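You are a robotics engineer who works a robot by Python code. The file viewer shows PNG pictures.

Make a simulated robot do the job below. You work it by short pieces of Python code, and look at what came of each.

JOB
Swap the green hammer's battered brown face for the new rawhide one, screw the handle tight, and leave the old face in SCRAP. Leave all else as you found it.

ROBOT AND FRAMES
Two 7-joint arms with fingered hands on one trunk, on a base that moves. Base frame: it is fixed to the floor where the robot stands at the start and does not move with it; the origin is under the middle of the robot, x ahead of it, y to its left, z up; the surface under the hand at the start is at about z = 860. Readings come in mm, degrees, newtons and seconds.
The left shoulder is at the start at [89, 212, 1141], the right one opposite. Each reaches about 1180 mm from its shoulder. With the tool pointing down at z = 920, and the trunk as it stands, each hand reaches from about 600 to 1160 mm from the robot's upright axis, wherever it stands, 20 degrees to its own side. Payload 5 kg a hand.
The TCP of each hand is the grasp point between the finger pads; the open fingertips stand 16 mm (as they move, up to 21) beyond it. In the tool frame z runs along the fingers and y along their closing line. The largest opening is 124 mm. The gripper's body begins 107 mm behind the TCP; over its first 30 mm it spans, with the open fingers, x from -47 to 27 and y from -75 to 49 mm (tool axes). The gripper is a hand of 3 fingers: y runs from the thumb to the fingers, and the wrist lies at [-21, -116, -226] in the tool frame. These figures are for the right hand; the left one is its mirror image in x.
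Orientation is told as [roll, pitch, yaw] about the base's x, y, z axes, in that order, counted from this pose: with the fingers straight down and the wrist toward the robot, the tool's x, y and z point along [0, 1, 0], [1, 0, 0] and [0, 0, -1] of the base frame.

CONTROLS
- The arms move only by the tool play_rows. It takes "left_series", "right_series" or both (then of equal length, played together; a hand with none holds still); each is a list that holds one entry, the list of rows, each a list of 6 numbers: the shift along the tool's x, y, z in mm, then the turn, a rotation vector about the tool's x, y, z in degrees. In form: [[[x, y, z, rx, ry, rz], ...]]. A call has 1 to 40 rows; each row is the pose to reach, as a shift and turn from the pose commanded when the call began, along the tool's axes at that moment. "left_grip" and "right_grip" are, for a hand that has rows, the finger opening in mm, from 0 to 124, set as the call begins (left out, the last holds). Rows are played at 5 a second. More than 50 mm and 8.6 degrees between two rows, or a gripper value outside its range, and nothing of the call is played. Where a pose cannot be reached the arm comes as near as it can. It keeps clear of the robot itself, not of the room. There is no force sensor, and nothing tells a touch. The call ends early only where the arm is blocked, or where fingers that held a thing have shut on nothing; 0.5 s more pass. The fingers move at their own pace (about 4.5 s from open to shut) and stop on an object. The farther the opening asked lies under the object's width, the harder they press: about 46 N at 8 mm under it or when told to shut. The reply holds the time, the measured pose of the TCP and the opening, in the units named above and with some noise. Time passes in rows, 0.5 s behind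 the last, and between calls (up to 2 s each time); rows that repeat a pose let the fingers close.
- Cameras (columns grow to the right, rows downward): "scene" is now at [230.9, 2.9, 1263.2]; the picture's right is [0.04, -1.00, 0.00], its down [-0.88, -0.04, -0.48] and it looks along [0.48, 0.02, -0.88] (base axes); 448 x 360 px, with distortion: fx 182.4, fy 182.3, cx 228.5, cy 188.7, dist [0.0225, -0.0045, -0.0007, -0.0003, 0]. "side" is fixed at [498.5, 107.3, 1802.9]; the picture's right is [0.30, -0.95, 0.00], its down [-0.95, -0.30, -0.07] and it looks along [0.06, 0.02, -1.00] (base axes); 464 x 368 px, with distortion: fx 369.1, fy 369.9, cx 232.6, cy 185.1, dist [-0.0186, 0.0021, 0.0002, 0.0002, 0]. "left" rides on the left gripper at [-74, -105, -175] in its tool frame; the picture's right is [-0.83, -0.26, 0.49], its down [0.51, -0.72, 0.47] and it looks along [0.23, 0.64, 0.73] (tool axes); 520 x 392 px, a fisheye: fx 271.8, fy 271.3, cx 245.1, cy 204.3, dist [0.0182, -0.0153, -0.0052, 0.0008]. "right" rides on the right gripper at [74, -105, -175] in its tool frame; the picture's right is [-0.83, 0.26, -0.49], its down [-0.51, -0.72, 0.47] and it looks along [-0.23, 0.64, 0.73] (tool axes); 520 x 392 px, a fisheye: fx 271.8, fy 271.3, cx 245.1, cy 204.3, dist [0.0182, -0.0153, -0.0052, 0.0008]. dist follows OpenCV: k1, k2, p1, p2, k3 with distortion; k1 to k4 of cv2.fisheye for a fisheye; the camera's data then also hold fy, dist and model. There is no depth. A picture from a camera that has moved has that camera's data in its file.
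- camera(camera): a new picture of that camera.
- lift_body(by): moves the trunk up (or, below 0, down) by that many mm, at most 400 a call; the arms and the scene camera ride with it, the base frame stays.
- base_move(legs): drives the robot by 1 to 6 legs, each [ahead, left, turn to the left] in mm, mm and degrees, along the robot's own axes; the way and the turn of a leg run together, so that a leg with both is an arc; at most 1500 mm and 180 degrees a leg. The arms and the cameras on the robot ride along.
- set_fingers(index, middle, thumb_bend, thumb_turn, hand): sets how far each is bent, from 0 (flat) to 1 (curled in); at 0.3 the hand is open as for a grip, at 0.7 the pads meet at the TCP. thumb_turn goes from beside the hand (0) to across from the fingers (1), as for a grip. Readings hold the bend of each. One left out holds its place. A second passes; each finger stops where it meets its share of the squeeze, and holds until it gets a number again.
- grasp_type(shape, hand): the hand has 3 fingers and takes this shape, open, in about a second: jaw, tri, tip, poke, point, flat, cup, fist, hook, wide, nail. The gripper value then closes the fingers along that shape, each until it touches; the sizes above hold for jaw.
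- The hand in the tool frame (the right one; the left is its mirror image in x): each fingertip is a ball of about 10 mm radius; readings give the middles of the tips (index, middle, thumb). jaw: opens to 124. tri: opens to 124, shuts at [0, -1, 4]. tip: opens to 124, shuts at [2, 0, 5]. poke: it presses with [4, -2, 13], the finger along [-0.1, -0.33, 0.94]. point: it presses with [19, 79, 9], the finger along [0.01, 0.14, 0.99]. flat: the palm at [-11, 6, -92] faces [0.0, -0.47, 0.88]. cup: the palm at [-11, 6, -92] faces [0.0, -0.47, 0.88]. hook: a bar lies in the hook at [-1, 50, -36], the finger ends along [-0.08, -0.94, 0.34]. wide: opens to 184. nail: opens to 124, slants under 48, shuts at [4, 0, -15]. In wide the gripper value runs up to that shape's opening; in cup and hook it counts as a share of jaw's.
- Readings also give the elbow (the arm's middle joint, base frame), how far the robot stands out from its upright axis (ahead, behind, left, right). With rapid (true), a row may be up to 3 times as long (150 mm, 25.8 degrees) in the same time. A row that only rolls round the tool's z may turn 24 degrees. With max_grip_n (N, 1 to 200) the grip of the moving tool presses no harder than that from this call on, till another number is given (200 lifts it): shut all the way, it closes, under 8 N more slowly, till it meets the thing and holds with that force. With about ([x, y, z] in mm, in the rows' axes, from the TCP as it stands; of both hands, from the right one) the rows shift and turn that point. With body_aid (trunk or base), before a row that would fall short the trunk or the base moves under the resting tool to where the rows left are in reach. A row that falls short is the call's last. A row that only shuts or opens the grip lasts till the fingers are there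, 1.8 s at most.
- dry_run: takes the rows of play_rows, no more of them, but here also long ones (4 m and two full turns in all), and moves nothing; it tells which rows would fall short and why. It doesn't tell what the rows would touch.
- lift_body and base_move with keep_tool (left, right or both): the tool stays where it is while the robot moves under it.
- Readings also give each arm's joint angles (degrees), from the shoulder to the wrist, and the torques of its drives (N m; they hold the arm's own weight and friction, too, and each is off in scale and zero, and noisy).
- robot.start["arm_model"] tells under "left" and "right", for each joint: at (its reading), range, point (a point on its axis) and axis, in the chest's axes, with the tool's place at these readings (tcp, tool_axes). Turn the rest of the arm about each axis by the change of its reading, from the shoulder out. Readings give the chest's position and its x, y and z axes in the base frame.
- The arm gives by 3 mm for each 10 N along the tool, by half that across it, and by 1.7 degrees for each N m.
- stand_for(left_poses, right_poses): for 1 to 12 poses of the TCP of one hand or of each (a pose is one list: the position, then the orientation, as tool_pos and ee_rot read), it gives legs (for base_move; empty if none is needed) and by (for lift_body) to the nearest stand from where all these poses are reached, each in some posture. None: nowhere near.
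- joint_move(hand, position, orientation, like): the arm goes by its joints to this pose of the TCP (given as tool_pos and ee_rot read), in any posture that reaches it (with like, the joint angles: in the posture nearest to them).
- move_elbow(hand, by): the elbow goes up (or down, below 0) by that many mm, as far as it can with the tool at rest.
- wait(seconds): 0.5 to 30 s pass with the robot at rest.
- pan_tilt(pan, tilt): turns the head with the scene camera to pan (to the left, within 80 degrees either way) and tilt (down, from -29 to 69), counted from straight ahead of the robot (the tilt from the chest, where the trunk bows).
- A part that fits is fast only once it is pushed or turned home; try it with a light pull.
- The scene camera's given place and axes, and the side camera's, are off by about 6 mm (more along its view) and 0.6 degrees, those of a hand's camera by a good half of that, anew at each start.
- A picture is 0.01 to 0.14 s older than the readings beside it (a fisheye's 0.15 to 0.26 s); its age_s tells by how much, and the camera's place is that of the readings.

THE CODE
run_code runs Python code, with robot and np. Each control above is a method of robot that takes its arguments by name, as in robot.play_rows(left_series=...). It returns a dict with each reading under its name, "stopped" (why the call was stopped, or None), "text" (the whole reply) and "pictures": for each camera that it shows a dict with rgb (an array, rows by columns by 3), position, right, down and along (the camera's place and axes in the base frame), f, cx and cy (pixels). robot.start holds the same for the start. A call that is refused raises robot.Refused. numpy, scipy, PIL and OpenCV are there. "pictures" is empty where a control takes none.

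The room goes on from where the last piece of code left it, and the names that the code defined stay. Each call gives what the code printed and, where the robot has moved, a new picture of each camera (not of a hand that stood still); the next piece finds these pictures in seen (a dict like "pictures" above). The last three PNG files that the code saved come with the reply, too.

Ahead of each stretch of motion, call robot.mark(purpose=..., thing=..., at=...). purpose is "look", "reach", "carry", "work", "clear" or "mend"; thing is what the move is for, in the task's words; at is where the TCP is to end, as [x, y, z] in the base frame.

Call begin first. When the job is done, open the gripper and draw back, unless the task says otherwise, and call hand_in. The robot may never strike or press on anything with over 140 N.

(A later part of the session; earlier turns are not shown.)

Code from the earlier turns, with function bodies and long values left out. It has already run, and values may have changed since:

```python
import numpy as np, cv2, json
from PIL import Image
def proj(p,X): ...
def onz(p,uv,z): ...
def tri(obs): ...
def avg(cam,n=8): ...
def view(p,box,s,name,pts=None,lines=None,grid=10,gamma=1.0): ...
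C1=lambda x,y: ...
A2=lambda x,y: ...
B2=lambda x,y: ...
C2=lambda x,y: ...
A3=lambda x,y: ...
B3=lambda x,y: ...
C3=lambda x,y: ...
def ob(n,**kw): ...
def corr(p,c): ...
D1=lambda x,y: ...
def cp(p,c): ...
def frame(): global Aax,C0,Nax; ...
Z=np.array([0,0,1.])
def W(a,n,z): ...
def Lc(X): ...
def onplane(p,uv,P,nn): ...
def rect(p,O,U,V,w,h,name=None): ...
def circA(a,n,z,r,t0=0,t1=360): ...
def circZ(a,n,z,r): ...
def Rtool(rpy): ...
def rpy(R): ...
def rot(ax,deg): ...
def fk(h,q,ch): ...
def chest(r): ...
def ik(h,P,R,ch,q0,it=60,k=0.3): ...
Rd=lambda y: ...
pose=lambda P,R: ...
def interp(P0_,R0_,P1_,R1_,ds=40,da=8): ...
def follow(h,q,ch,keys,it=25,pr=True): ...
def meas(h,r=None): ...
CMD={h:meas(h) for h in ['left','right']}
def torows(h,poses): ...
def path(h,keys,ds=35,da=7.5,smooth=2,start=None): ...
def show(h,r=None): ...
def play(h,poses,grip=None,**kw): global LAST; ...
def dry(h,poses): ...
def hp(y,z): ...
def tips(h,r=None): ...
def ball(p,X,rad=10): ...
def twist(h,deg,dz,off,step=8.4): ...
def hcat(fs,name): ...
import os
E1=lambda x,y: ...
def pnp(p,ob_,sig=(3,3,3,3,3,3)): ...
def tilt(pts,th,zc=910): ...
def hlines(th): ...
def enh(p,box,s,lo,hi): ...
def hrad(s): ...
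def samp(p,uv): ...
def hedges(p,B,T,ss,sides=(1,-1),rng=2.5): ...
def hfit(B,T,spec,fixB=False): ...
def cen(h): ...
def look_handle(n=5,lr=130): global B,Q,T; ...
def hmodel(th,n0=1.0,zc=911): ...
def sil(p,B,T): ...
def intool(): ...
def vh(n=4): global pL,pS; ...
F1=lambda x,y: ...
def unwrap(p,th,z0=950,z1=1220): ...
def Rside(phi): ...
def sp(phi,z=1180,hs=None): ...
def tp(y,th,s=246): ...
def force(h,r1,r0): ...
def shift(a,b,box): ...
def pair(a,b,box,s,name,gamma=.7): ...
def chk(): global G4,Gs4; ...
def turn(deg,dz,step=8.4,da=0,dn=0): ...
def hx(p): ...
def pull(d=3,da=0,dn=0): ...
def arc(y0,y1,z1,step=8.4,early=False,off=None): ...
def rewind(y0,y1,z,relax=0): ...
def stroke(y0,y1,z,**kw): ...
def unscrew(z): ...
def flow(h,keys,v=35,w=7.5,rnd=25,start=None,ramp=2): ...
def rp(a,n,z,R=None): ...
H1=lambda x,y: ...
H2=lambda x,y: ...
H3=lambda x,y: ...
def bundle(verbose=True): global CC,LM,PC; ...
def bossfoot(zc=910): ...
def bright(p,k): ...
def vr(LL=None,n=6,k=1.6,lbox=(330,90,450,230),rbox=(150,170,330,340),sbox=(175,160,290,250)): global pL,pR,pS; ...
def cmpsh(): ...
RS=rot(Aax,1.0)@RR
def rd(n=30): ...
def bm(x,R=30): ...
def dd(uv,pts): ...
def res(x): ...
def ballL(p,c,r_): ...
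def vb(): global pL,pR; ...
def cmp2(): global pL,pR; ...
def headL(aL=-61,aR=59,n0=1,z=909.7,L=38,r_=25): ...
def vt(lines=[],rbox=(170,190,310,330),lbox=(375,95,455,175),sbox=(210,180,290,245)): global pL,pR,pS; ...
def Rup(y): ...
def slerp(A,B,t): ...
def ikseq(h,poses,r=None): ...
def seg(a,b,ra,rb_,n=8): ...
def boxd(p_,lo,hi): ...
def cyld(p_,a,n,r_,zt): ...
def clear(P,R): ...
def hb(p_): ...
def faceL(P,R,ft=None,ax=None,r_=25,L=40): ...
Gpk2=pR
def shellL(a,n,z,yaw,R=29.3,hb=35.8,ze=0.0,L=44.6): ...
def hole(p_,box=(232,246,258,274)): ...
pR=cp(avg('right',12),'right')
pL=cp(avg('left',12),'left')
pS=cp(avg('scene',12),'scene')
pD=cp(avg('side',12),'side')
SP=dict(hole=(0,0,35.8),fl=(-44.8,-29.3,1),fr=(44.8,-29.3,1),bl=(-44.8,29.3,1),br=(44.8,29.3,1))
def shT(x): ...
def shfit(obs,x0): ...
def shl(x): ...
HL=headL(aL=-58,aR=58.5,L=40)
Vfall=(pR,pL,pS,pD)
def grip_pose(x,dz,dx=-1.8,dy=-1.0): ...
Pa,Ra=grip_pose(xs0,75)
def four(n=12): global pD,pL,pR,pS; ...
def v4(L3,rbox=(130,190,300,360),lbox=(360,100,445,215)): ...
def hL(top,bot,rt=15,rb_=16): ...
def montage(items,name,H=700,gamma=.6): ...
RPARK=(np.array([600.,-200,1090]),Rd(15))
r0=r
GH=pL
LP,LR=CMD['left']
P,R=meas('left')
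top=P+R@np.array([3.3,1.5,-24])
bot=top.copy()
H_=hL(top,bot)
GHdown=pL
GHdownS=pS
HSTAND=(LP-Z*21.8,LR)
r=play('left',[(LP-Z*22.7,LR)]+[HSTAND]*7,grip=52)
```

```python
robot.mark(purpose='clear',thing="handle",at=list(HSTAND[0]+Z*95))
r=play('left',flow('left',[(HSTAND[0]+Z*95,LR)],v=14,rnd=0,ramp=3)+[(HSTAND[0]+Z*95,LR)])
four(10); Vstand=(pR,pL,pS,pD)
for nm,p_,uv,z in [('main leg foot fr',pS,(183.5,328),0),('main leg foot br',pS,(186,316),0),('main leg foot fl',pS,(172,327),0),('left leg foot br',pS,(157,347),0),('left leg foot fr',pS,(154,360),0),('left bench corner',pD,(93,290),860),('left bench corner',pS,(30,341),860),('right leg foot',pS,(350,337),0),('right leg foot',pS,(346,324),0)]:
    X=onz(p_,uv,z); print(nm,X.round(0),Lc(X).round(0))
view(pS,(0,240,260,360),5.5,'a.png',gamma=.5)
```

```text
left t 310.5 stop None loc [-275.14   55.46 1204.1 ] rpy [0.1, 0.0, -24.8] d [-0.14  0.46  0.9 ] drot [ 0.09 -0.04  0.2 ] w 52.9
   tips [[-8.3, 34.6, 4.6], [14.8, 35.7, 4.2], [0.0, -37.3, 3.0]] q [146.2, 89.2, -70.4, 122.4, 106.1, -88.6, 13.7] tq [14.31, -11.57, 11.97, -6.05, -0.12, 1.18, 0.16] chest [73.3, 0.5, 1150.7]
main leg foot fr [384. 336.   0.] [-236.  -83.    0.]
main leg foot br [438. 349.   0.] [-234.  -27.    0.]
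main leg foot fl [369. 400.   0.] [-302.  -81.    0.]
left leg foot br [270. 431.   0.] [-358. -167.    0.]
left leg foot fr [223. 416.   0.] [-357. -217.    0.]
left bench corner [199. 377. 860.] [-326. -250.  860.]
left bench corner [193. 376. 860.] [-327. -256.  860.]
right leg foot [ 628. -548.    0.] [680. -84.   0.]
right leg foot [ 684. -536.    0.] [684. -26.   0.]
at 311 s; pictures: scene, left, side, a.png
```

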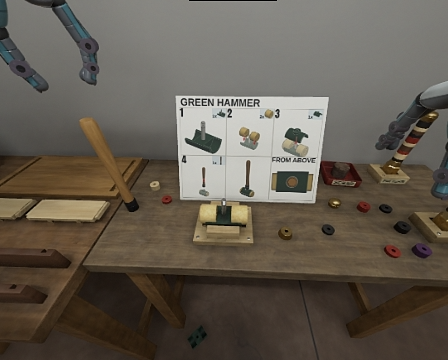

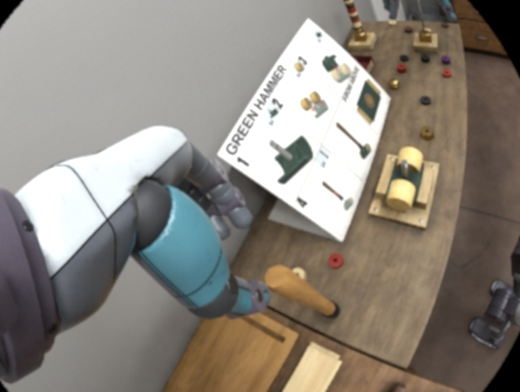

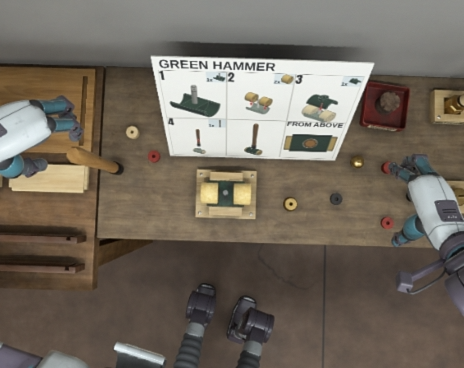

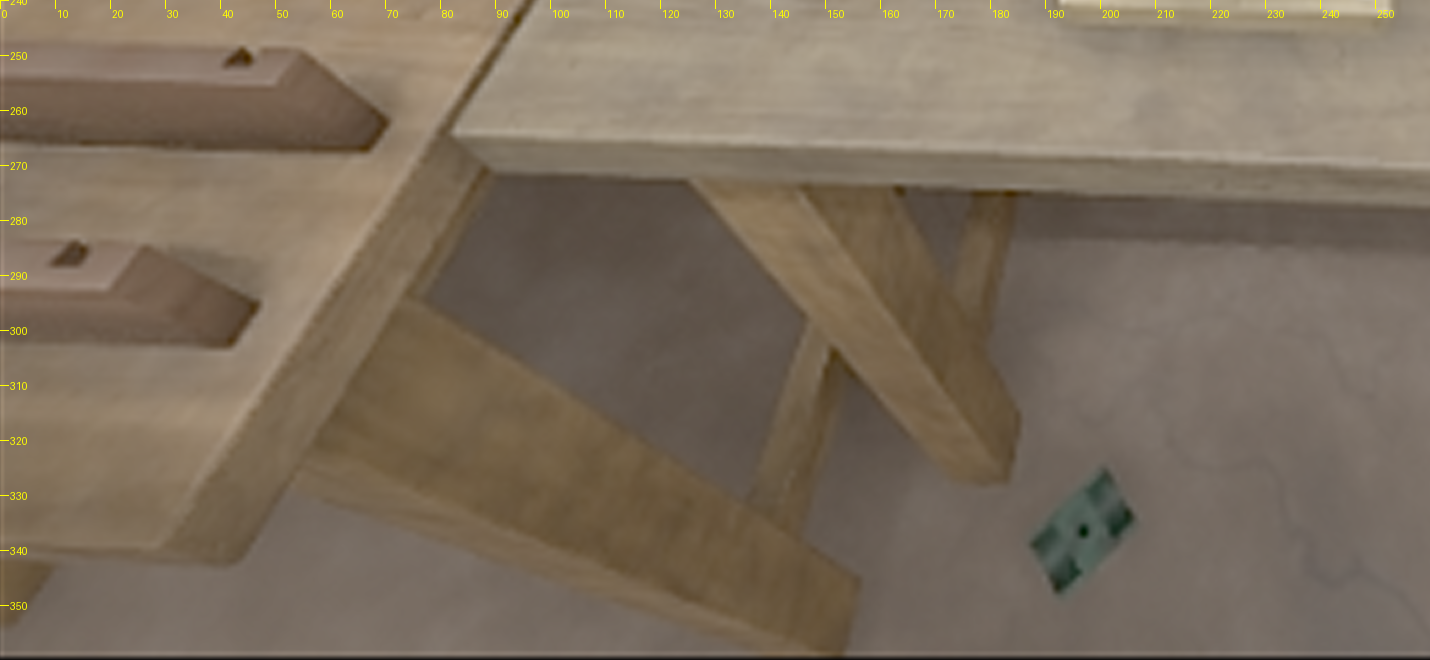

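```python
robot.mark(purpose='look',thing="room to step back for the fallen shell",at=list(CMD['right'][0]))
r=robot.pan_tilt(pan=80,tilt=5); LAST=r; p_=r['pictures']['scene']; print(p_['position'],p_['along'],r['head pan, tilt'] if 'head pan, tilt' in r else r.keys())
view(avg('scene',4),(0,0,448,360),2.6,'a.png',gamma=.6,grid=50)
```

```text
Traceback (most recent call last):
  File "code116", line 3, in <module>
    r=robot.pan_tilt(pan=80,tilt=5); LAST=r; p_=r['pictures']['scene']; print(p_['position'],p_['along'],r['head pan, tilt'] if 'head pan, tilt' in r else r.keys())
                                                ~~~~~~~~~~~~~^^^^^^^^^
KeyError: 'scene'
at 312 s; pictures: scene, side
```

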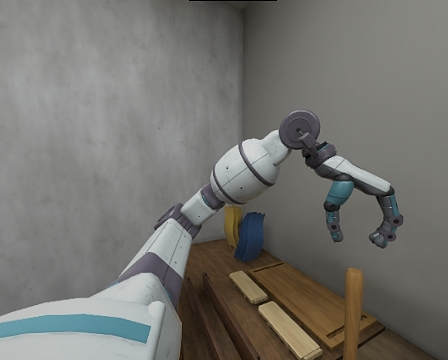

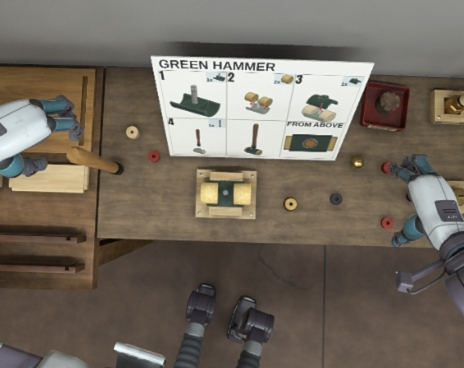

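```python
print(Lc(onz(seen['scene'],(200,243),860)))
def play2(pl,pr,gl=None,gr=None,**kw):
    global LAST
    n=max(len(pl),len(pr)); pl=pl+[pl[-1]]*(n-len(pl)); pr=pr+[pr[-1]]*(n-len(pr))
    a=dict(left_series=[torows('left',pl)],right_series=[torows('right',pr)])
    if gl is not None: a['left_grip']=gl
    if gr is not None: a['right_grip']=gr
    r=robot.play_rows(**a,**kw); LAST=r; CMD['left']=pl[-1]; CMD['right']=pr[-1]; show('left'); show('right')
    if r['stopped']: print(r['text']); sync()
    return r
def sync():
    for h in ('left','right'): CMD[h]=meas(h)
robot.mark(purpose='mend',thing="upper shell, fallen to the floor",at=[369,243,30])
robot.pan_tilt(pan=0,tilt=45)
r=play2(flow('left',[(np.array([430.,370,1210]),Rd(-45))],v=20,w=5),flow('right',[(np.array([540.,-170,1090]),Rd(0))],v=15,w=4),gr=60)
r=robot.base_move(legs=[[-297,117,15.5]]); LAST=r; sync(); print(r['text'])
```

```text
[-1262.92    12.72   860.  ]
left t 316.0 stop None loc [-259.72  -27.38 1211.2 ] rpy [0.3, 0.2, -44.8] d [-2.6   1.86  1.2 ] drot [ 0.35 -0.07  0.2 ] w 52.9
   tips [[-7.6, 35.2, 5.2], [14.8, 35.7, 4.2], [0.0, -37.3, 3.0]] q [146.6, 91.8, -66.1, 126.6, 121.4, -89.7, 0.2] tq [11.36, -11.88, 10.91, -6.77, 0.35, 1.19, 0.14] chest [73.6, 0.7, 1150.0]
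right t 316.0 stop None loc [ 291.08  -67.58 1089.9 ] rpy [0.2, 0.3, 0.0] d [-1.55  0.02 -0.1 ] drot [ 0.2  0.3 -0. ] w 59.4
   tips [[8.0, 37.9, 5.4], [-15.6, 39.8, 4.9], [0.0, -40.0, 3.4]] q [143.5, 61.7, -81.4, 140.6, -99.8, 92.0, -101.6] tq [26.67, -3.23, 14.47, -5.29, -1.54, -0.56, 0.17] chest [73.6, 0.7, 1150.0]
time_s: 318.2
left_tool_pos: [8.4, 546.7, 1209.9]
left_ee_rot: [0.2, 0.2, -29.4]
left_width: 52.9
left_shape: jaw
left_bend: [0.54, 0.54, 0.52, 1.0]
left_fingertips: [[-7.6, 35.2, 5.2], [14.8, 35.7, 4.2], [0.0, -37.3, 3.0]]
left_joint angles: [146.5, 91.9, -66.2, 126.6, 121.5, -89.4, 0.2]
left_joint torques: [11.35, -11.0, 11.22, -7.37, 0.28, 1.14, 0.13]
left_elbow: [-398.0, 763.2, 1159.6]
right_tool_pos: [260.4, 54.0, 1088.6]
right_ee_rot: [0.1, 0.3, 15.5]
right_width: 59.8
right_shape: jaw
right_bend: [0.51, 0.51, 0.51, 1.0]
right_fingertips: [[8.1, 39.1, 4.0], [-15.6, 39.8, 4.9], [-0.3, -41.2, 4.0]]
right_joint angles: [143.5, 61.7, -81.4, 140.7, -99.9, 92.1, -101.7]
right_joint torques: [25.64, -3.19, 14.65, -5.69, -1.6, -0.59, 0.14]
right_elbow: [174.5, -432.2, 1229.4]
trunk travel left (down, up): [-331.0, 233.0]
robot x, y, heading: [-309.0, 73.1, 15.5]
stands out: [625.0, 287.0, 770.0, 696.0]
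chest position: [-235.4, 91.6, 1149.0]
chest axes: [[0.8023, 0.2231, -0.5536], [-0.2671, 0.9637, 0.0012], [0.5338, 0.1469, 0.8328]]
head pan, tilt: [-0.1, 45.1]
at 318 s; pictures: scene, right, left, side
```

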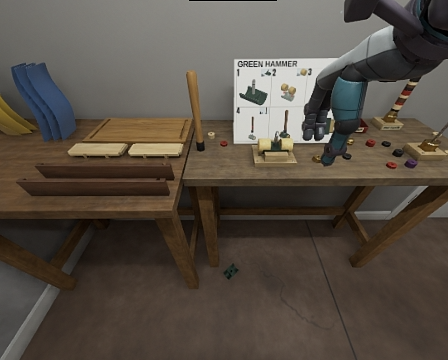

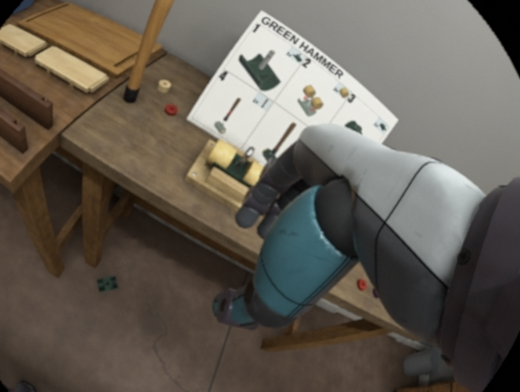

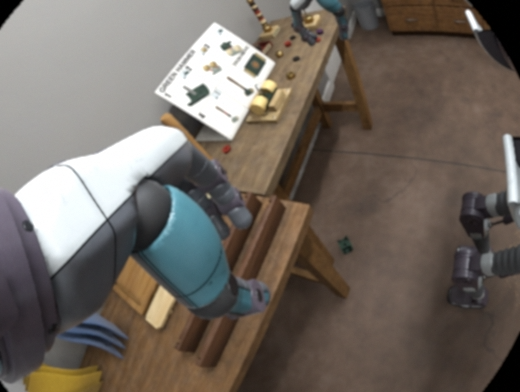

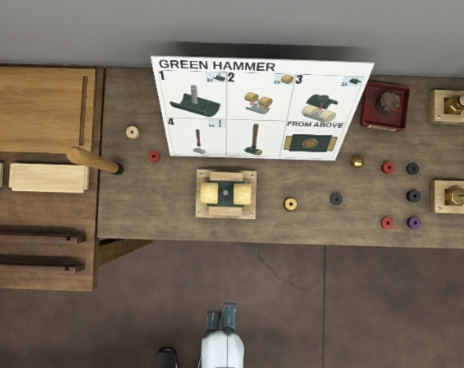

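```python
four(6)
for p_,uv in ((pS,(231,271)),(pR,(107,284)),(pL,(345,245))): print(onz(p_,uv,30).round(0))
print(Lc(CMD['left'][0]),Lc(CMD['right'][0]))
montage([(pS,(240,125,310,175),HL),(pR,(175,130,265,215),HL),(pL,(235,70,305,135),HL)],'a.png',H=420)
r=robot.lift_body(by=-200); LAST=r; sync(); print(r['text'])
```

```text
[370. 241.  30.]
[367. 245.  30.]
[370. 250.  30.]
[-540.09 -388.26 1209.9 ] [   2.04 -277.14 1088.6 ]
time_s: 321.4
left_tool_pos: [6.6, 545.7, 1011.8]
left_ee_rot: [0.2, 0.0, -29.2]
left_width: 52.9
left_shape: jaw
left_bend: [0.54, 0.54, 0.52, 1.0]
left_fingertips: [[-7.6, 35.2, 5.2], [14.8, 35.7, 4.2], [0.0, -37.3, 3.0]]
left_joint angles: [110.0, 106.1, -21.9, 129.8, 131.7, -81.3, -6.8]
left_joint torques: [3.36, 10.07, 10.2, -8.77, 0.3, 1.29, 0.15]
left_elbow: [-448.0, 733.4, 1010.3]
right_tool_pos: [274.5, 58.9, 856.2]
right_ee_rot: [0.0, 3.8, 15.4]
right_width: 59.8
right_shape: jaw
right_bend: [0.51, 0.51, 0.51, 1.0]
right_fingertips: [[8.1, 39.1, 4.0], [-15.6, 39.8, 4.9], [-0.3, -41.2, 4.0]]
right_joint angles: [123.4, 55.9, -49.4, 143.9, -102.1, 109.5, -102.3]
right_joint torques: [26.69, 5.27, 11.78, -4.77, -1.55, -0.35, 0.07]
right_elbow: [264.4, -383.9, 901.4]
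trunk travel left (down, up): [-131.0, 433.0]
robot x, y, heading: [-309.1, 73.1, 15.5]
stands out: [643.0, 306.0, 766.0, 682.0]
chest position: [-188.3, 107.2, 945.0]
chest axes: [[0.6955, 0.1928, -0.6921], [-0.2671, 0.9637, 0.0001], [0.667, 0.1848, 0.7218]]
head pan, tilt: [-0.1, 45.1]
the right hand was carried 16.0 mm aside
at 321 s; pictures: scene, right, left, side, a.png
```

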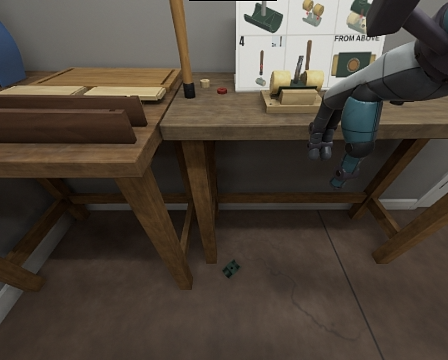

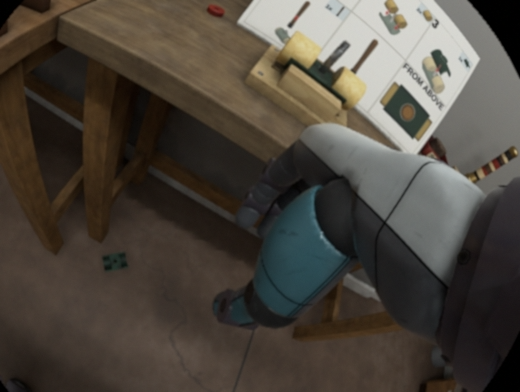

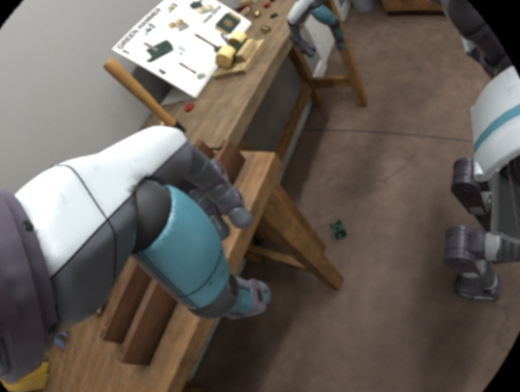

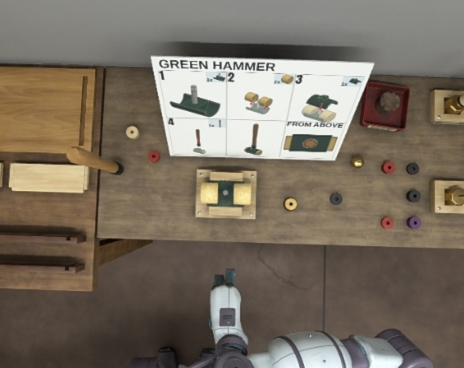

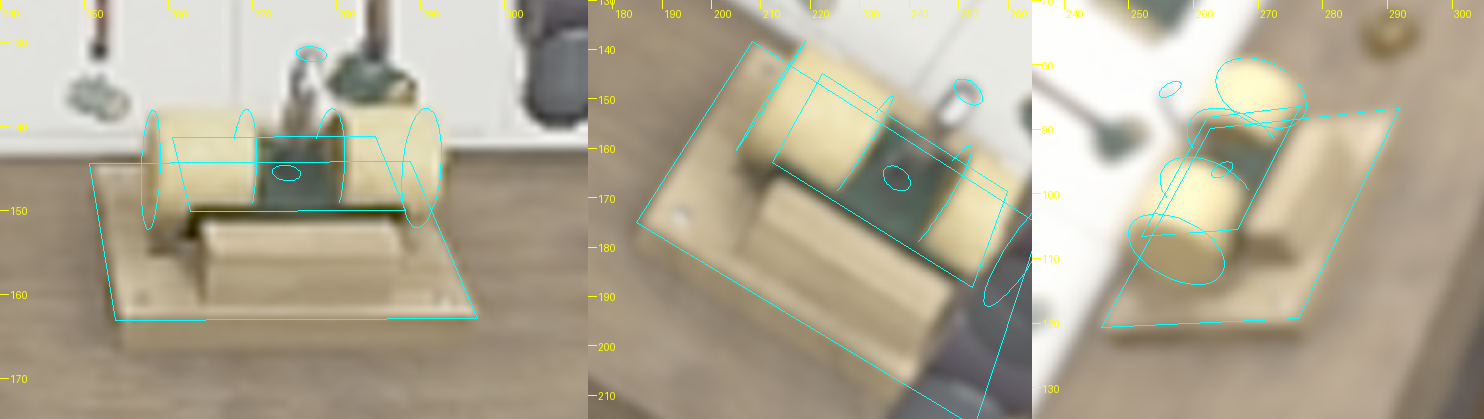

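```python
RF=Rd(-31); FS=np.array([369.,243.5,35])
ps=flow('right',[(W(-60,-250,600),Rd(0)),(FS+Z*260+Nax*-20,RF),(FS+Z*70,RF)],v=40,rnd=50,ramp=3)
dry('right',ps+[(FS-Z*5,RF)])
for (q,pts),(P,R) in list(zip(ikseq('right',ps+[(FS-Z*5,RF)]),ps+[(FS-Z*5,RF)]))[::-3][::-1]: print(Lc(P).round(0),'elbow',Lc(pts[3]).round(0),'wrist',Lc(pts[5]).round(0),q.round(0))
```

```text
24 right hand would fall short: row 2, 3, 4, 5, 6, 7, 8, 9, 10, 11, 12 (row 2: joint 4 at its end (1 is at the shoulder); short by 21.0 mm and 1.0 degrees; another posture of the arm reaches the last pose; with body_aid the robot looks for a place from which the rows are in reach)
right fingertips at the last pose, as now bent (base frame): [[401.0, 230.0, 22.0], [390.0, 209.0, 22.0], [328.0, 264.0, 23.0]]
[ -13. -259.  798.] elbow [ 415. -385.  873.] wrist [   2. -365. 1030.] [ 119.   55.  -55.  147. -112.  109.  -97.]
[ -40. -254.  683.] elbow [ 390. -375.  803.] wrist [ -40. -367.  911.] [ 109.   50.  -68.  148. -133.  110.  -87.]
[ -69. -239.  570.] elbow [ 353. -372.  734.] wrist [ -86. -355.  795.] [ 100.   44.  -79.  141. -152.  110.  -79.]
[-101. -201.  462.] elbow [ 300. -367.  675.] wrist [-140. -312.  688.] [  94.   37.  -83.  127. -161.  109.  -71.]
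[-134. -163.  355.] elbow [ 236. -368.  623.] wrist [-193. -265.  580.] [  89.   28.  -84.  109. -165.  106.  -63.]
[-151. -136.  242.] elbow [ 180. -378.  585.] wrist [-221. -231.  468.] [  85.   21.  -86.   91. -168.   97.  -59.]
[-152. -125.  134.] elbow [ 135. -393.  559.] wrist [-221. -220.  360.] [  81.   15.  -88.   74. -171.   85.  -57.]
[-152. -122.   30.] elbow [  63. -411.  535.] wrist [-221. -217.  256.] [  78.    7.  -89.   51. -174.   71.  -56.]
at 321 s; pictures: scene, side
```

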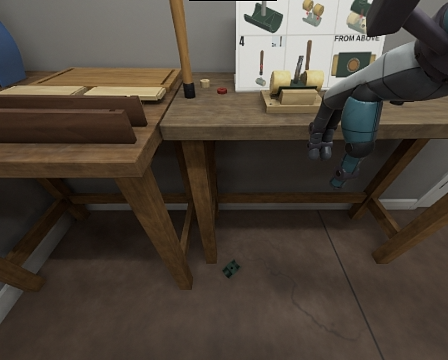

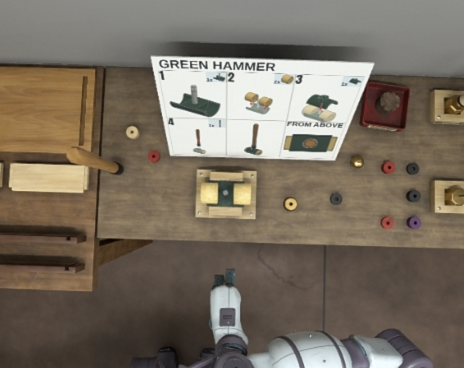

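```python
ps=flow('right',[(W(-70,-250,800),Rd(-15)),(W(-95,-225,620),RF),(FS+Z*260+Nax*-20,RF),(FS+Z*70,RF)],v=40,rnd=40,ramp=3)
dry('right',ps+[(FS-Z*5,RF)])
for (q,pts),(P,R) in list(zip(ikseq('right',ps+[(FS-Z*5,RF)]),ps+[(FS-Z*5,RF)]))[::-3][::-1]: print(Lc(P).round(0),'elbow',Lc(pts[3]).round(0),'wrist',Lc(pts[5]).round(0),q.round(0))
```

```text
27 right hand would fall short: row 3, 4 (row 3: joint 4 at its end (1 is at the shoulder); short by 17.0 mm and 5.0 degrees; another posture of the arm reaches the last pose; with body_aid the robot looks for a place from which the rows are in reach)
right fingertips at the last pose, as now bent (base frame): [[401.0, 230.0, 22.0], [390.0, 209.0, 22.0], [328.0, 264.0, 23.0]]
[ -24. -258.  836.] elbow [ 386. -347.  898.] wrist [ -24. -366. 1067.] [ 125.   49.  -55.  145. -107.  117.  -88.]
[ -70. -249.  789.] elbow [ 301. -281.  872.] wrist [-111. -358. 1015.] [ 123.   37.  -65.  142. -114.  131.  -61.]
[ -87. -233.  679.] elbow [ 282. -285.  805.] wrist [-147. -334.  905.] [ 115.   34.  -76.  138. -127.  131.  -51.]
[-104. -212.  568.] elbow [ 268. -296.  754.] wrist [-173. -307.  794.] [ 109.   32.  -85.  130. -138.  125.  -48.]
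[-123. -184.  459.] elbow [ 249. -305.  716.] wrist [-192. -279.  684.] [ 104.   30.  -92.  119. -147.  115.  -48.]
[-142. -156.  349.] elbow [ 215. -313.  677.] wrist [-211. -251.  575.] [ 100.   25.  -97.  106. -153.  105.  -49.]
[-152. -136.  238.] elbow [ 176. -327.  636.] wrist [-221. -231.  463.] [  95.   20. -100.   90. -158.   94.  -49.]
[-152. -125.  133.] elbow [ 130. -347.  598.] wrist [-221. -220.  359.] [  90.   15. -102.   73. -161.   83.  -49.]
[-152. -122.   30.] elbow [  58. -378.  560.] wrist [-221. -217.  256.] [  84.    6. -103.   51. -163.   69.  -49.]
at 321 s; pictures: scene, side
```

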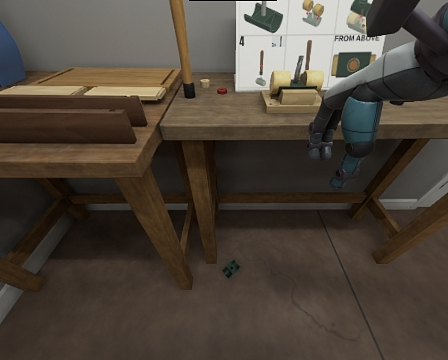

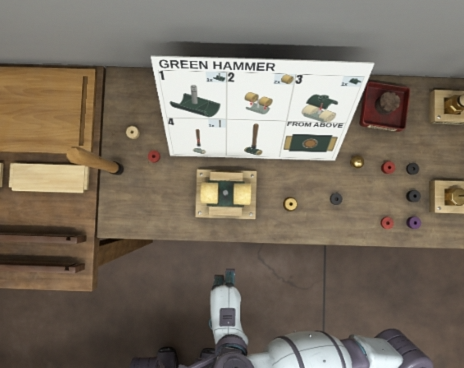

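```python
cands=dict(
A=[(W(-90,-245,785),Rd(15)),(W(-125,-205,700),Rd(12)),(W(-130,-175,580),Rd(5)),(FS+Z*260+Nax*-20,RF),(FS+Z*70,RF)],
B=[(W(-110,-240,790),Rd(8)),(W(-140,-205,700),Rd(3)),(W(-135,-175,580),Rd(0)),(FS+Z*260+Nax*-20,RF),(FS+Z*70,RF)])
for k,v in cands.items():
    ps=flow('right',v,v=40,rnd=30,ramp=3); dry('right',ps+[(FS-Z*5,RF)])
    for (q,pts),(P,R) in list(zip(ikseq('right',ps),ps))[1:14:2]: print(Lc(P).round(0),'elbow',Lc(pts[3]).round(0),'wrist',Lc(pts[5]).round(0),q.round(0))
```

```text
25 right hand would fall short: row 2, 3, 4, 5 (row 2: joint 4 at its end (1 is at the shoulder); short by 10.0 mm and 1.0 degrees; another posture of the arm reaches the last pose; with body_aid the robot looks for a place from which the rows are in reach)
right fingertips at the last pose, as now bent (base frame): [[401.0, 230.0, 22.0], [390.0, 209.0, 22.0], [328.0, 264.0, 23.0]]
[ -22. -258.  838.] elbow [ 406. -370.  893.] wrist [  -1. -362. 1070.] [ 123.   53.  -52.  145. -106.  110. -100.]
[ -74. -248.  797.] elbow [ 359. -326.  868.] wrist [ -54. -361. 1024.] [ 121.   45.  -59.  145. -116.  112.  -94.]
[-110. -222.  736.] elbow [ 329. -309.  831.] wrist [ -93. -339.  962.] [ 117.   41.  -67.  142. -128.  110.  -92.]
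[-126. -197.  666.] elbow [ 316. -311.  793.] wrist [-116. -314.  892.] [ 112.   39.  -74.  137. -138.  107.  -90.]
[-130. -178.  590.] elbow [ 309. -323.  756.] wrist [-129. -296.  816.] [ 107.   38.  -79.  133. -147.  104.  -87.]
[-135. -167.  513.] elbow [ 287. -330.  714.] wrist [-153. -284.  738.] [ 101.   35.  -83.  126. -155.  105.  -80.]
[-141. -158.  435.] elbow [ 259. -340.  672.] wrist [-178. -270.  661.] [  96.   31.  -85.  118. -160.  105.  -72.]
25 every row is in reach
right fingertips at the last pose, as now bent (base frame): [[401.0, 230.0, 22.0], [390.0, 209.0, 22.0], [328.0, 264.0, 23.0]]
[ -24. -257.  841.] elbow [ 400. -363.  895.] wrist [  -6. -362. 1072.] [ 123.   52.  -53.  144. -106.  112.  -98.]
[ -83. -245.  806.] elbow [ 338. -307.  877.] wrist [ -73. -359. 1034.] [ 123.   42.  -60.  144. -115.  116.  -88.]
[-124. -224.  748.] elbow [ 297. -284.  844.] wrist [-123. -341.  974.] [ 120.   36.  -69.  140. -126.  117.  -82.]
[-139. -199.  675.] elbow [ 287. -288.  806.] wrist [-144. -316.  901.] [ 115.   35.  -76.  136. -136.  113.  -81.]
[-136. -180.  598.] elbow [ 294. -305.  772.] wrist [-145. -297.  824.] [ 110.   36.  -82.  132. -145.  108.  -80.]
[-139. -168.  520.] elbow [ 279. -315.  731.] wrist [-162. -283.  745.] [ 105.   34.  -86.  126. -152.  106.  -74.]
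[-143. -159.  441.] elbow [ 255. -325.  690.] wrist [-184. -269.  666.] [  99.   31.  -88.  118. -157.  106.  -67.]
at 321 s; pictures: scene, side
```

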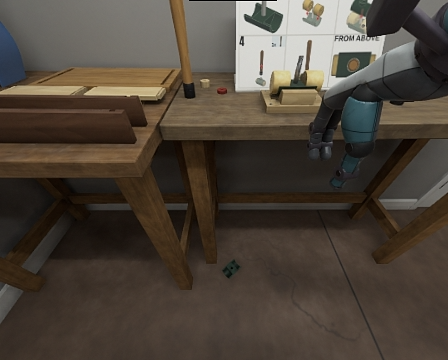

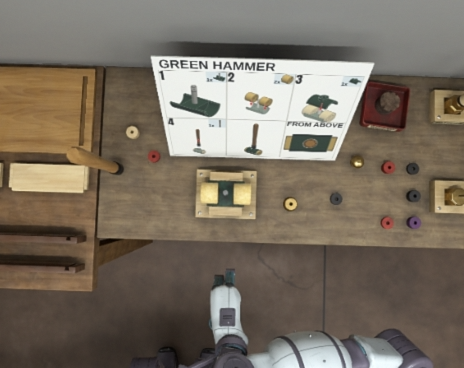

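```python
DOWNKEYS=cands['B']; RTOP=CMD['right']
ps=flow('right',DOWNKEYS,v=34,rnd=30,ramp=3)
r=play('right',ps+[ps[-1]],grip=52,max_grip_n=40); rf=r
four(10)
xf=np.r_[Lc(FS)[:2],35.8,180,0,43.5]
view(bright(pR,1.5),(130,200,290,360),6,'a.png',gamma=.7,lines=shl(xf)[:4]+[circZ(*Lc(FS)[:2],35,6.5)])
```

```text
right t 327.3 stop None loc [-152.64 -126.2   102.  ] rpy [-0.6, 0.5, -30.9] d [-1.11 -4.36 -3.  ] drot [-0.26  0.74  0.1 ] w 53.3
   tips [[9.3, 36.2, 4.7], [-14.6, 36.3, 4.7], [-0.3, -37.5, 3.7]] q [95.4, 10.0, -115.5, 67.7, -151.4, 75.9, -41.5] tq [36.27, -0.7, 10.96, 4.4, -1.2, 0.91, 0.13] chest [-187.9, 107.1, 945.9]
at 327 s; pictures: scene, right, side, a.png
```

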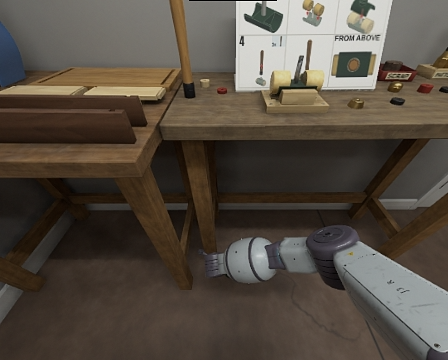

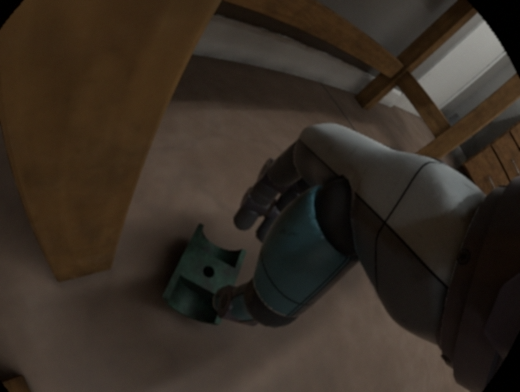

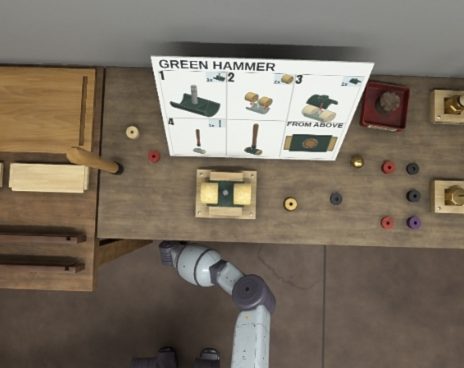

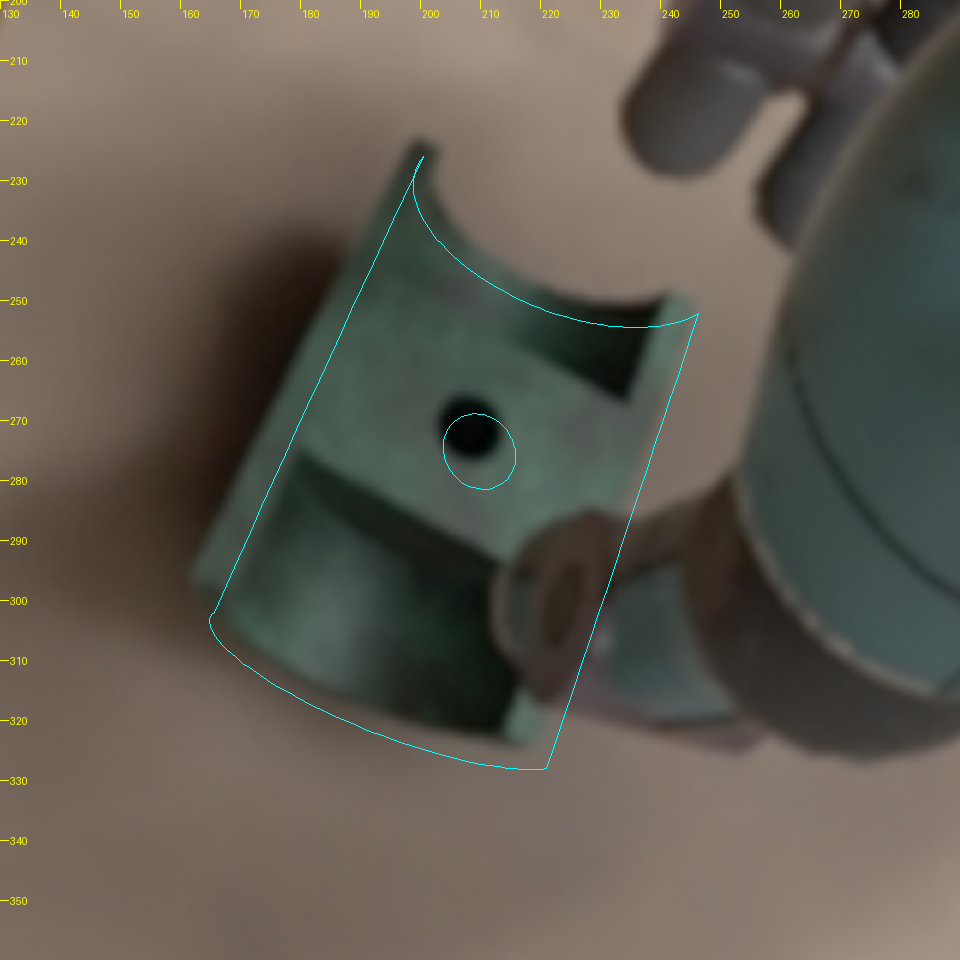

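```python
CMD['right']=meas('right')
SP['hb']=(0,0,1)
c,Rs=shT(xf); print({k:proj(pR,c+Rs@np.array(v)).round(0) for k,v in SP.items()})
xf=shfit([(pR,'fr',(199,222.3)),(pR,'br',(245.5,250)),(pR,'bl',(219.3,324.7)),(pR,'fl',(161.3,296.7)),(pR,'hb',(208.3,271.3))],xf)
c,Rs=shT(xf); hb_=c+Rs@np.array([0,0,1]); print(hb_, onz(pR,(208.3,271.3),35))
for uv in ((180.2,274.2),(234.8,267.3),(202,224),(214,322.5)): print(Rs.T@(onz(pR,uv,hb_[2])-c))
```

```text
{'hole': array([198., 283.]), 'fl': array([166., 302.]), 'fr': array([201., 226.]), 'bl': array([221., 328.]), 'br': array([246., 252.]), 'hb': array([210., 275.])}
[-154.8 -117.9   41.8  177.8    2.8   41.8] [-0.1  0.2  0.2 -0.3 -0.1  0.5  0.4 -0.3 -0.4 -0.1]
[371.84 247.71  40.83] [373.12 244.65  35.  ]
[-17.   -23.06   0.95]
[18.66 24.39  1.02]
[ 42.98 -26.04  -2.08]
[-43.57  24.69   4.05]
at 327 s; pictures: none, as the robot has not moved
```

```python
F1=pR; RF=Rd(-32.7)
Hc=np.array([372.7,245.7,37]); PF=Hc+RF[:,0]*2.8-RF[:,1]*1.0
ps=flow('right',[(PF+Z*17,RF)],v=9,rnd=0,ramp=2)
r=play('right',ps+[ps[-1]]); rf=r
pR=cp(avg('right',12),'right')
view(bright(pR,2),(160,190,290,340),7,'a.png',gamma=.7,lines=shl(xf)[:4]+[circZ(*Lc(Hc),6.5)])
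```

```text
right t 329.3 stop None loc [-155.87 -116.89   53.6 ] rpy [0.5, -0.4, -32.7] d [-0.59 -0.64 -0.4 ] drot [ 0.2  -0.61  0.  ] w 53.3
   tips [[9.3, 36.2, 4.7], [-14.6, 36.3, 4.7], [-0.3, -37.5, 3.7]] q [91.2, 5.3, -115.6, 55.4, -152.4, 70.6, -41.2] tq [34.98, -3.41, 8.72, 5.2, -1.16, 1.01, 0.11] chest [-187.8, 107.2, 945.9]
at 329 s; pictures: scene, right, side, a.png
```

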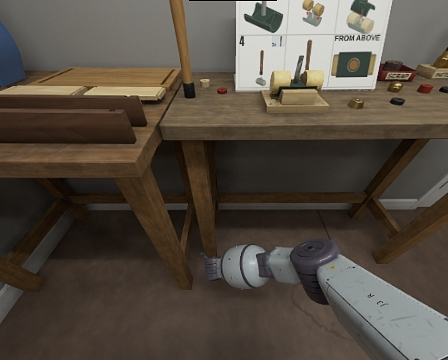

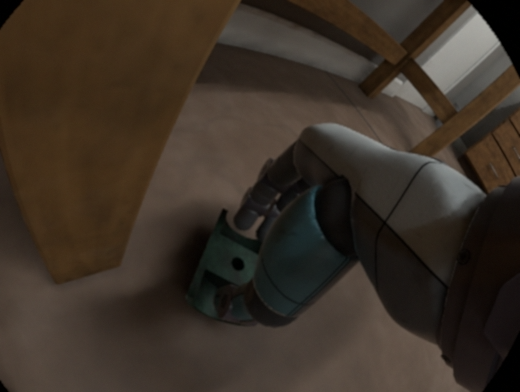

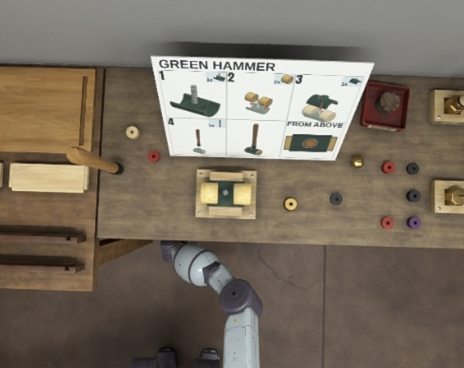

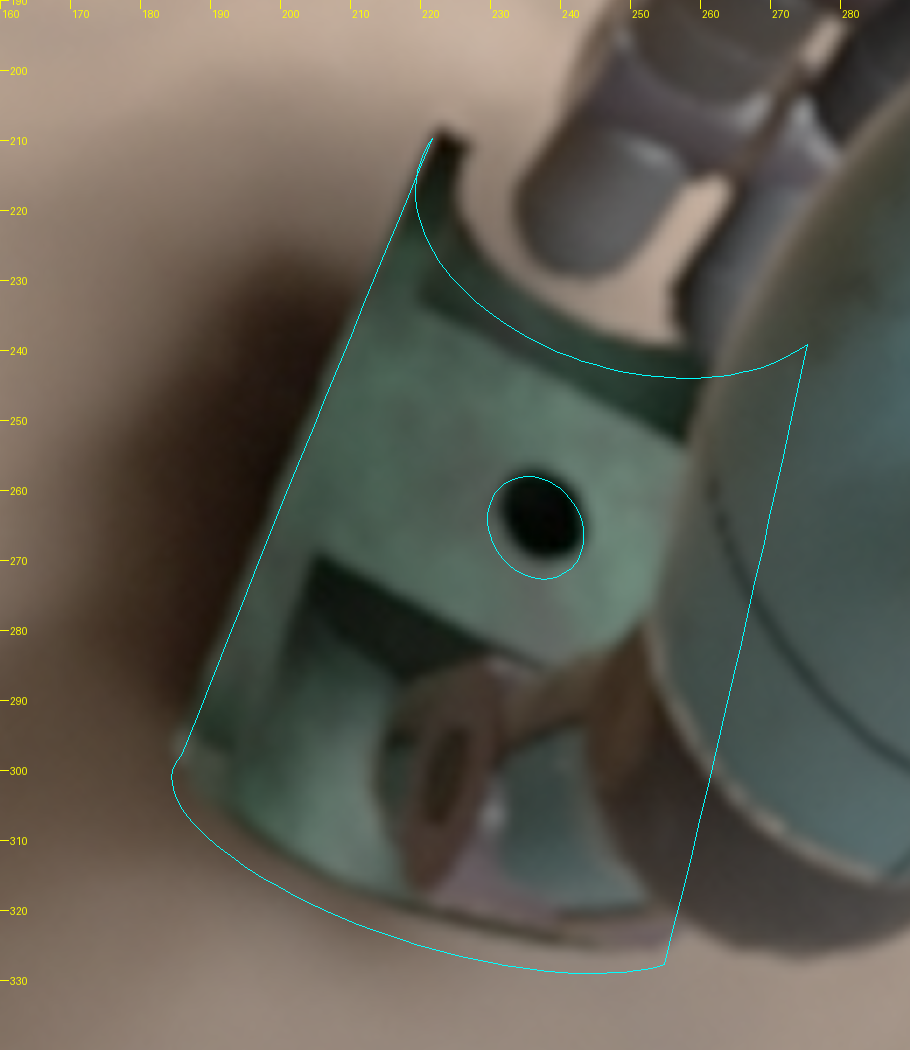

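```python
F2=pR
for a_,b_ in (((208.3,271.3),(237.5,263.5)),((199,222.3),(222,207)),((180.2,274.2),(204.8,268.3)),((161.3,296.7),(184,297))): print(tri([(F1,a_),(F2,b_)]))
Hc=onz(pR,(237.5,263.5),37); print(Hc)
PF=Hc+RF[:,0]*2.8-RF[:,1]*1.0-Z*3
ps=flow('right',[(PF,RF)],v=4,rnd=0,ramp=2)
r=play('right',ps+[ps[-1]],grip=46); force('right',r,rf)
pR=cp(avg('right',12),'right'); F3=pR
view(bright(pR,2),(160,180,290,340),6,'a.png',gamma=.7,lines=[circZ(*Lc(Hc),6.5)])
```

```text
(array([371.17, 249.66,  45.64]), [array([-0.2, -0.7]), array([0.3, 0.8])])
(array([421.31, 253.31,  48.22]), [array([-0.5, -0.7]), array([0.6, 0.9])])
(array([371.03, 276.01,  39.6 ]), [array([-0.3, -0.8]), array([0.3, 0.9])])
(array([351.83, 294.43,  31.9 ]), [array([-0.1, -0.6]), array([0.1, 0.7])])
[374.23 244.42  37.  ]
right t 331.3 stop None loc [-152.61 -115.62   34.6 ] rpy [0.4, -0.6, -32.8] d [ 1.02 -0.49  0.6 ] drot [ 0.01 -0.72 -0.1 ] w 44.9
   tips [[8.4, 32.1, 5.1], [-15.4, 31.6, 4.7], [-0.7, -34.1, 4.0]] q [89.5, 3.5, -115.9, 50.5, -152.6, 68.1, -41.7] tq [34.27, -3.89, 7.71, 3.99, -1.1, 0.44, 0.14] chest [-188.2, 107.0, 946.0]
dtq [-0.71 -0.48 -1.01 -1.21  0.06 -0.57  0.03] F(a,n,z) by hand [-0.65  2.07 -5.42] Mz(tool) 0.01
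at 331 s; pictures: scene, right, side, a.png
```

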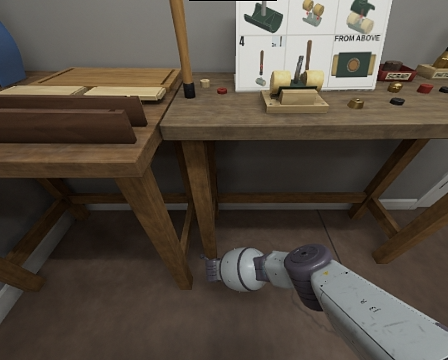

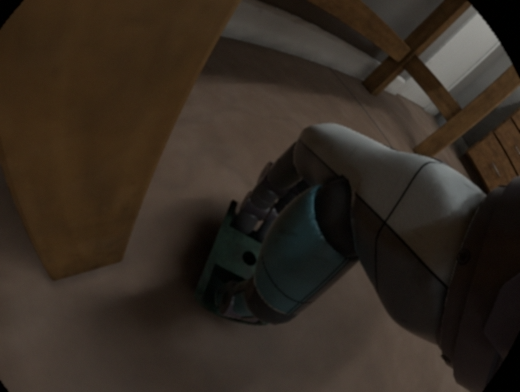

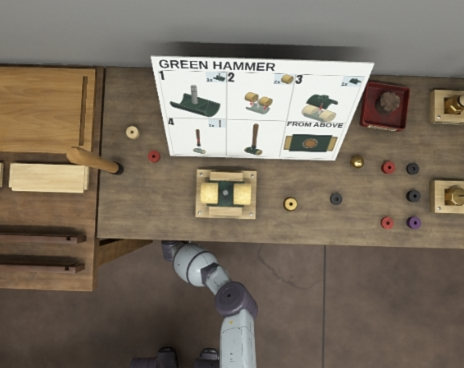

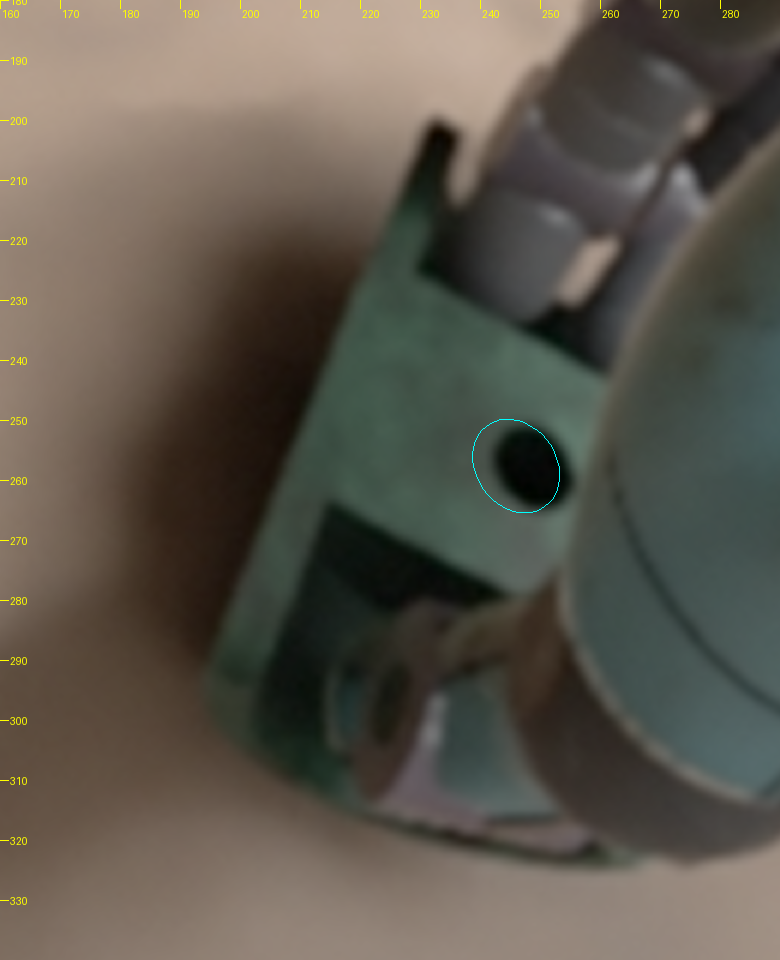

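```python
r=play('right',[(PF,RF)]*9,grip=15,max_grip_n=36); force('right',r,rf)
F4=cp(avg('right',10),'right')
robot.mark(purpose='mend',thing="upper shell, picked from the floor",at=list(PF+Z*260))
ps=flow('right',[(PF+Z*25,RF)],v=6,rnd=0,ramp=2)
r=play('right',ps+[ps[-1]]); force('right',r,rf)
pR=cp(avg('right',10),'right'); F5=pR; print(shift(F4,pR,(205,215,255,280)))
pair(bright(F4,2),bright(pR,2),(180,185,290,335),6,'a.png')
```

```text
right t 333.9 stop None loc [-152.28 -115.19   34.5 ] rpy [0.3, -0.4, -32.8] d [ 1.35 -0.06  0.5 ] drot [ 0.04 -0.5  -0.1 ] w 27.7
   tips [[6.8, 23.9, 4.8], [-15.6, 25.2, 5.8], [0.0, -25.7, 3.3]] q [89.6, 3.6, -115.8, 50.4, -152.4, 68.0, -42.0] tq [31.91, -4.75, 8.75, 4.95, -0.6, 0.04, 0.0] chest [-188.0, 107.1, 945.9]
dtq [-3.07 -1.34  0.03 -0.25  0.56 -0.97 -0.11] F(a,n,z) by hand [-1.79  0.18 -6.73] Mz(tool) -0.03
right t 335.6 stop None loc [-152.82 -116.39   59.9 ] rpy [0.4, -0.2, -32.8] d [ 0.81 -1.26  0.9 ] drot [ 0.23 -0.38 -0.1 ] w 26.9
   tips [[6.8, 23.9, 4.8], [-16.1, 25.3, 5.2], [0.0, -25.7, 3.3]] q [91.8, 6.1, -115.5, 57.0, -152.1, 71.1, -41.1] tq [38.63, -4.26, 11.31, 3.56, -1.66, 1.4, 0.09] chest [-187.5, 107.2, 945.9]
dtq [ 3.65 -0.85  2.59 -1.64 -0.5   0.39 -0.02] F(a,n,z) by hand [0.29 0.85 4.81] Mz(tool) -0.08
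[0.07 0.71]
at 336 s; pictures: scene, right, side, a.png
```

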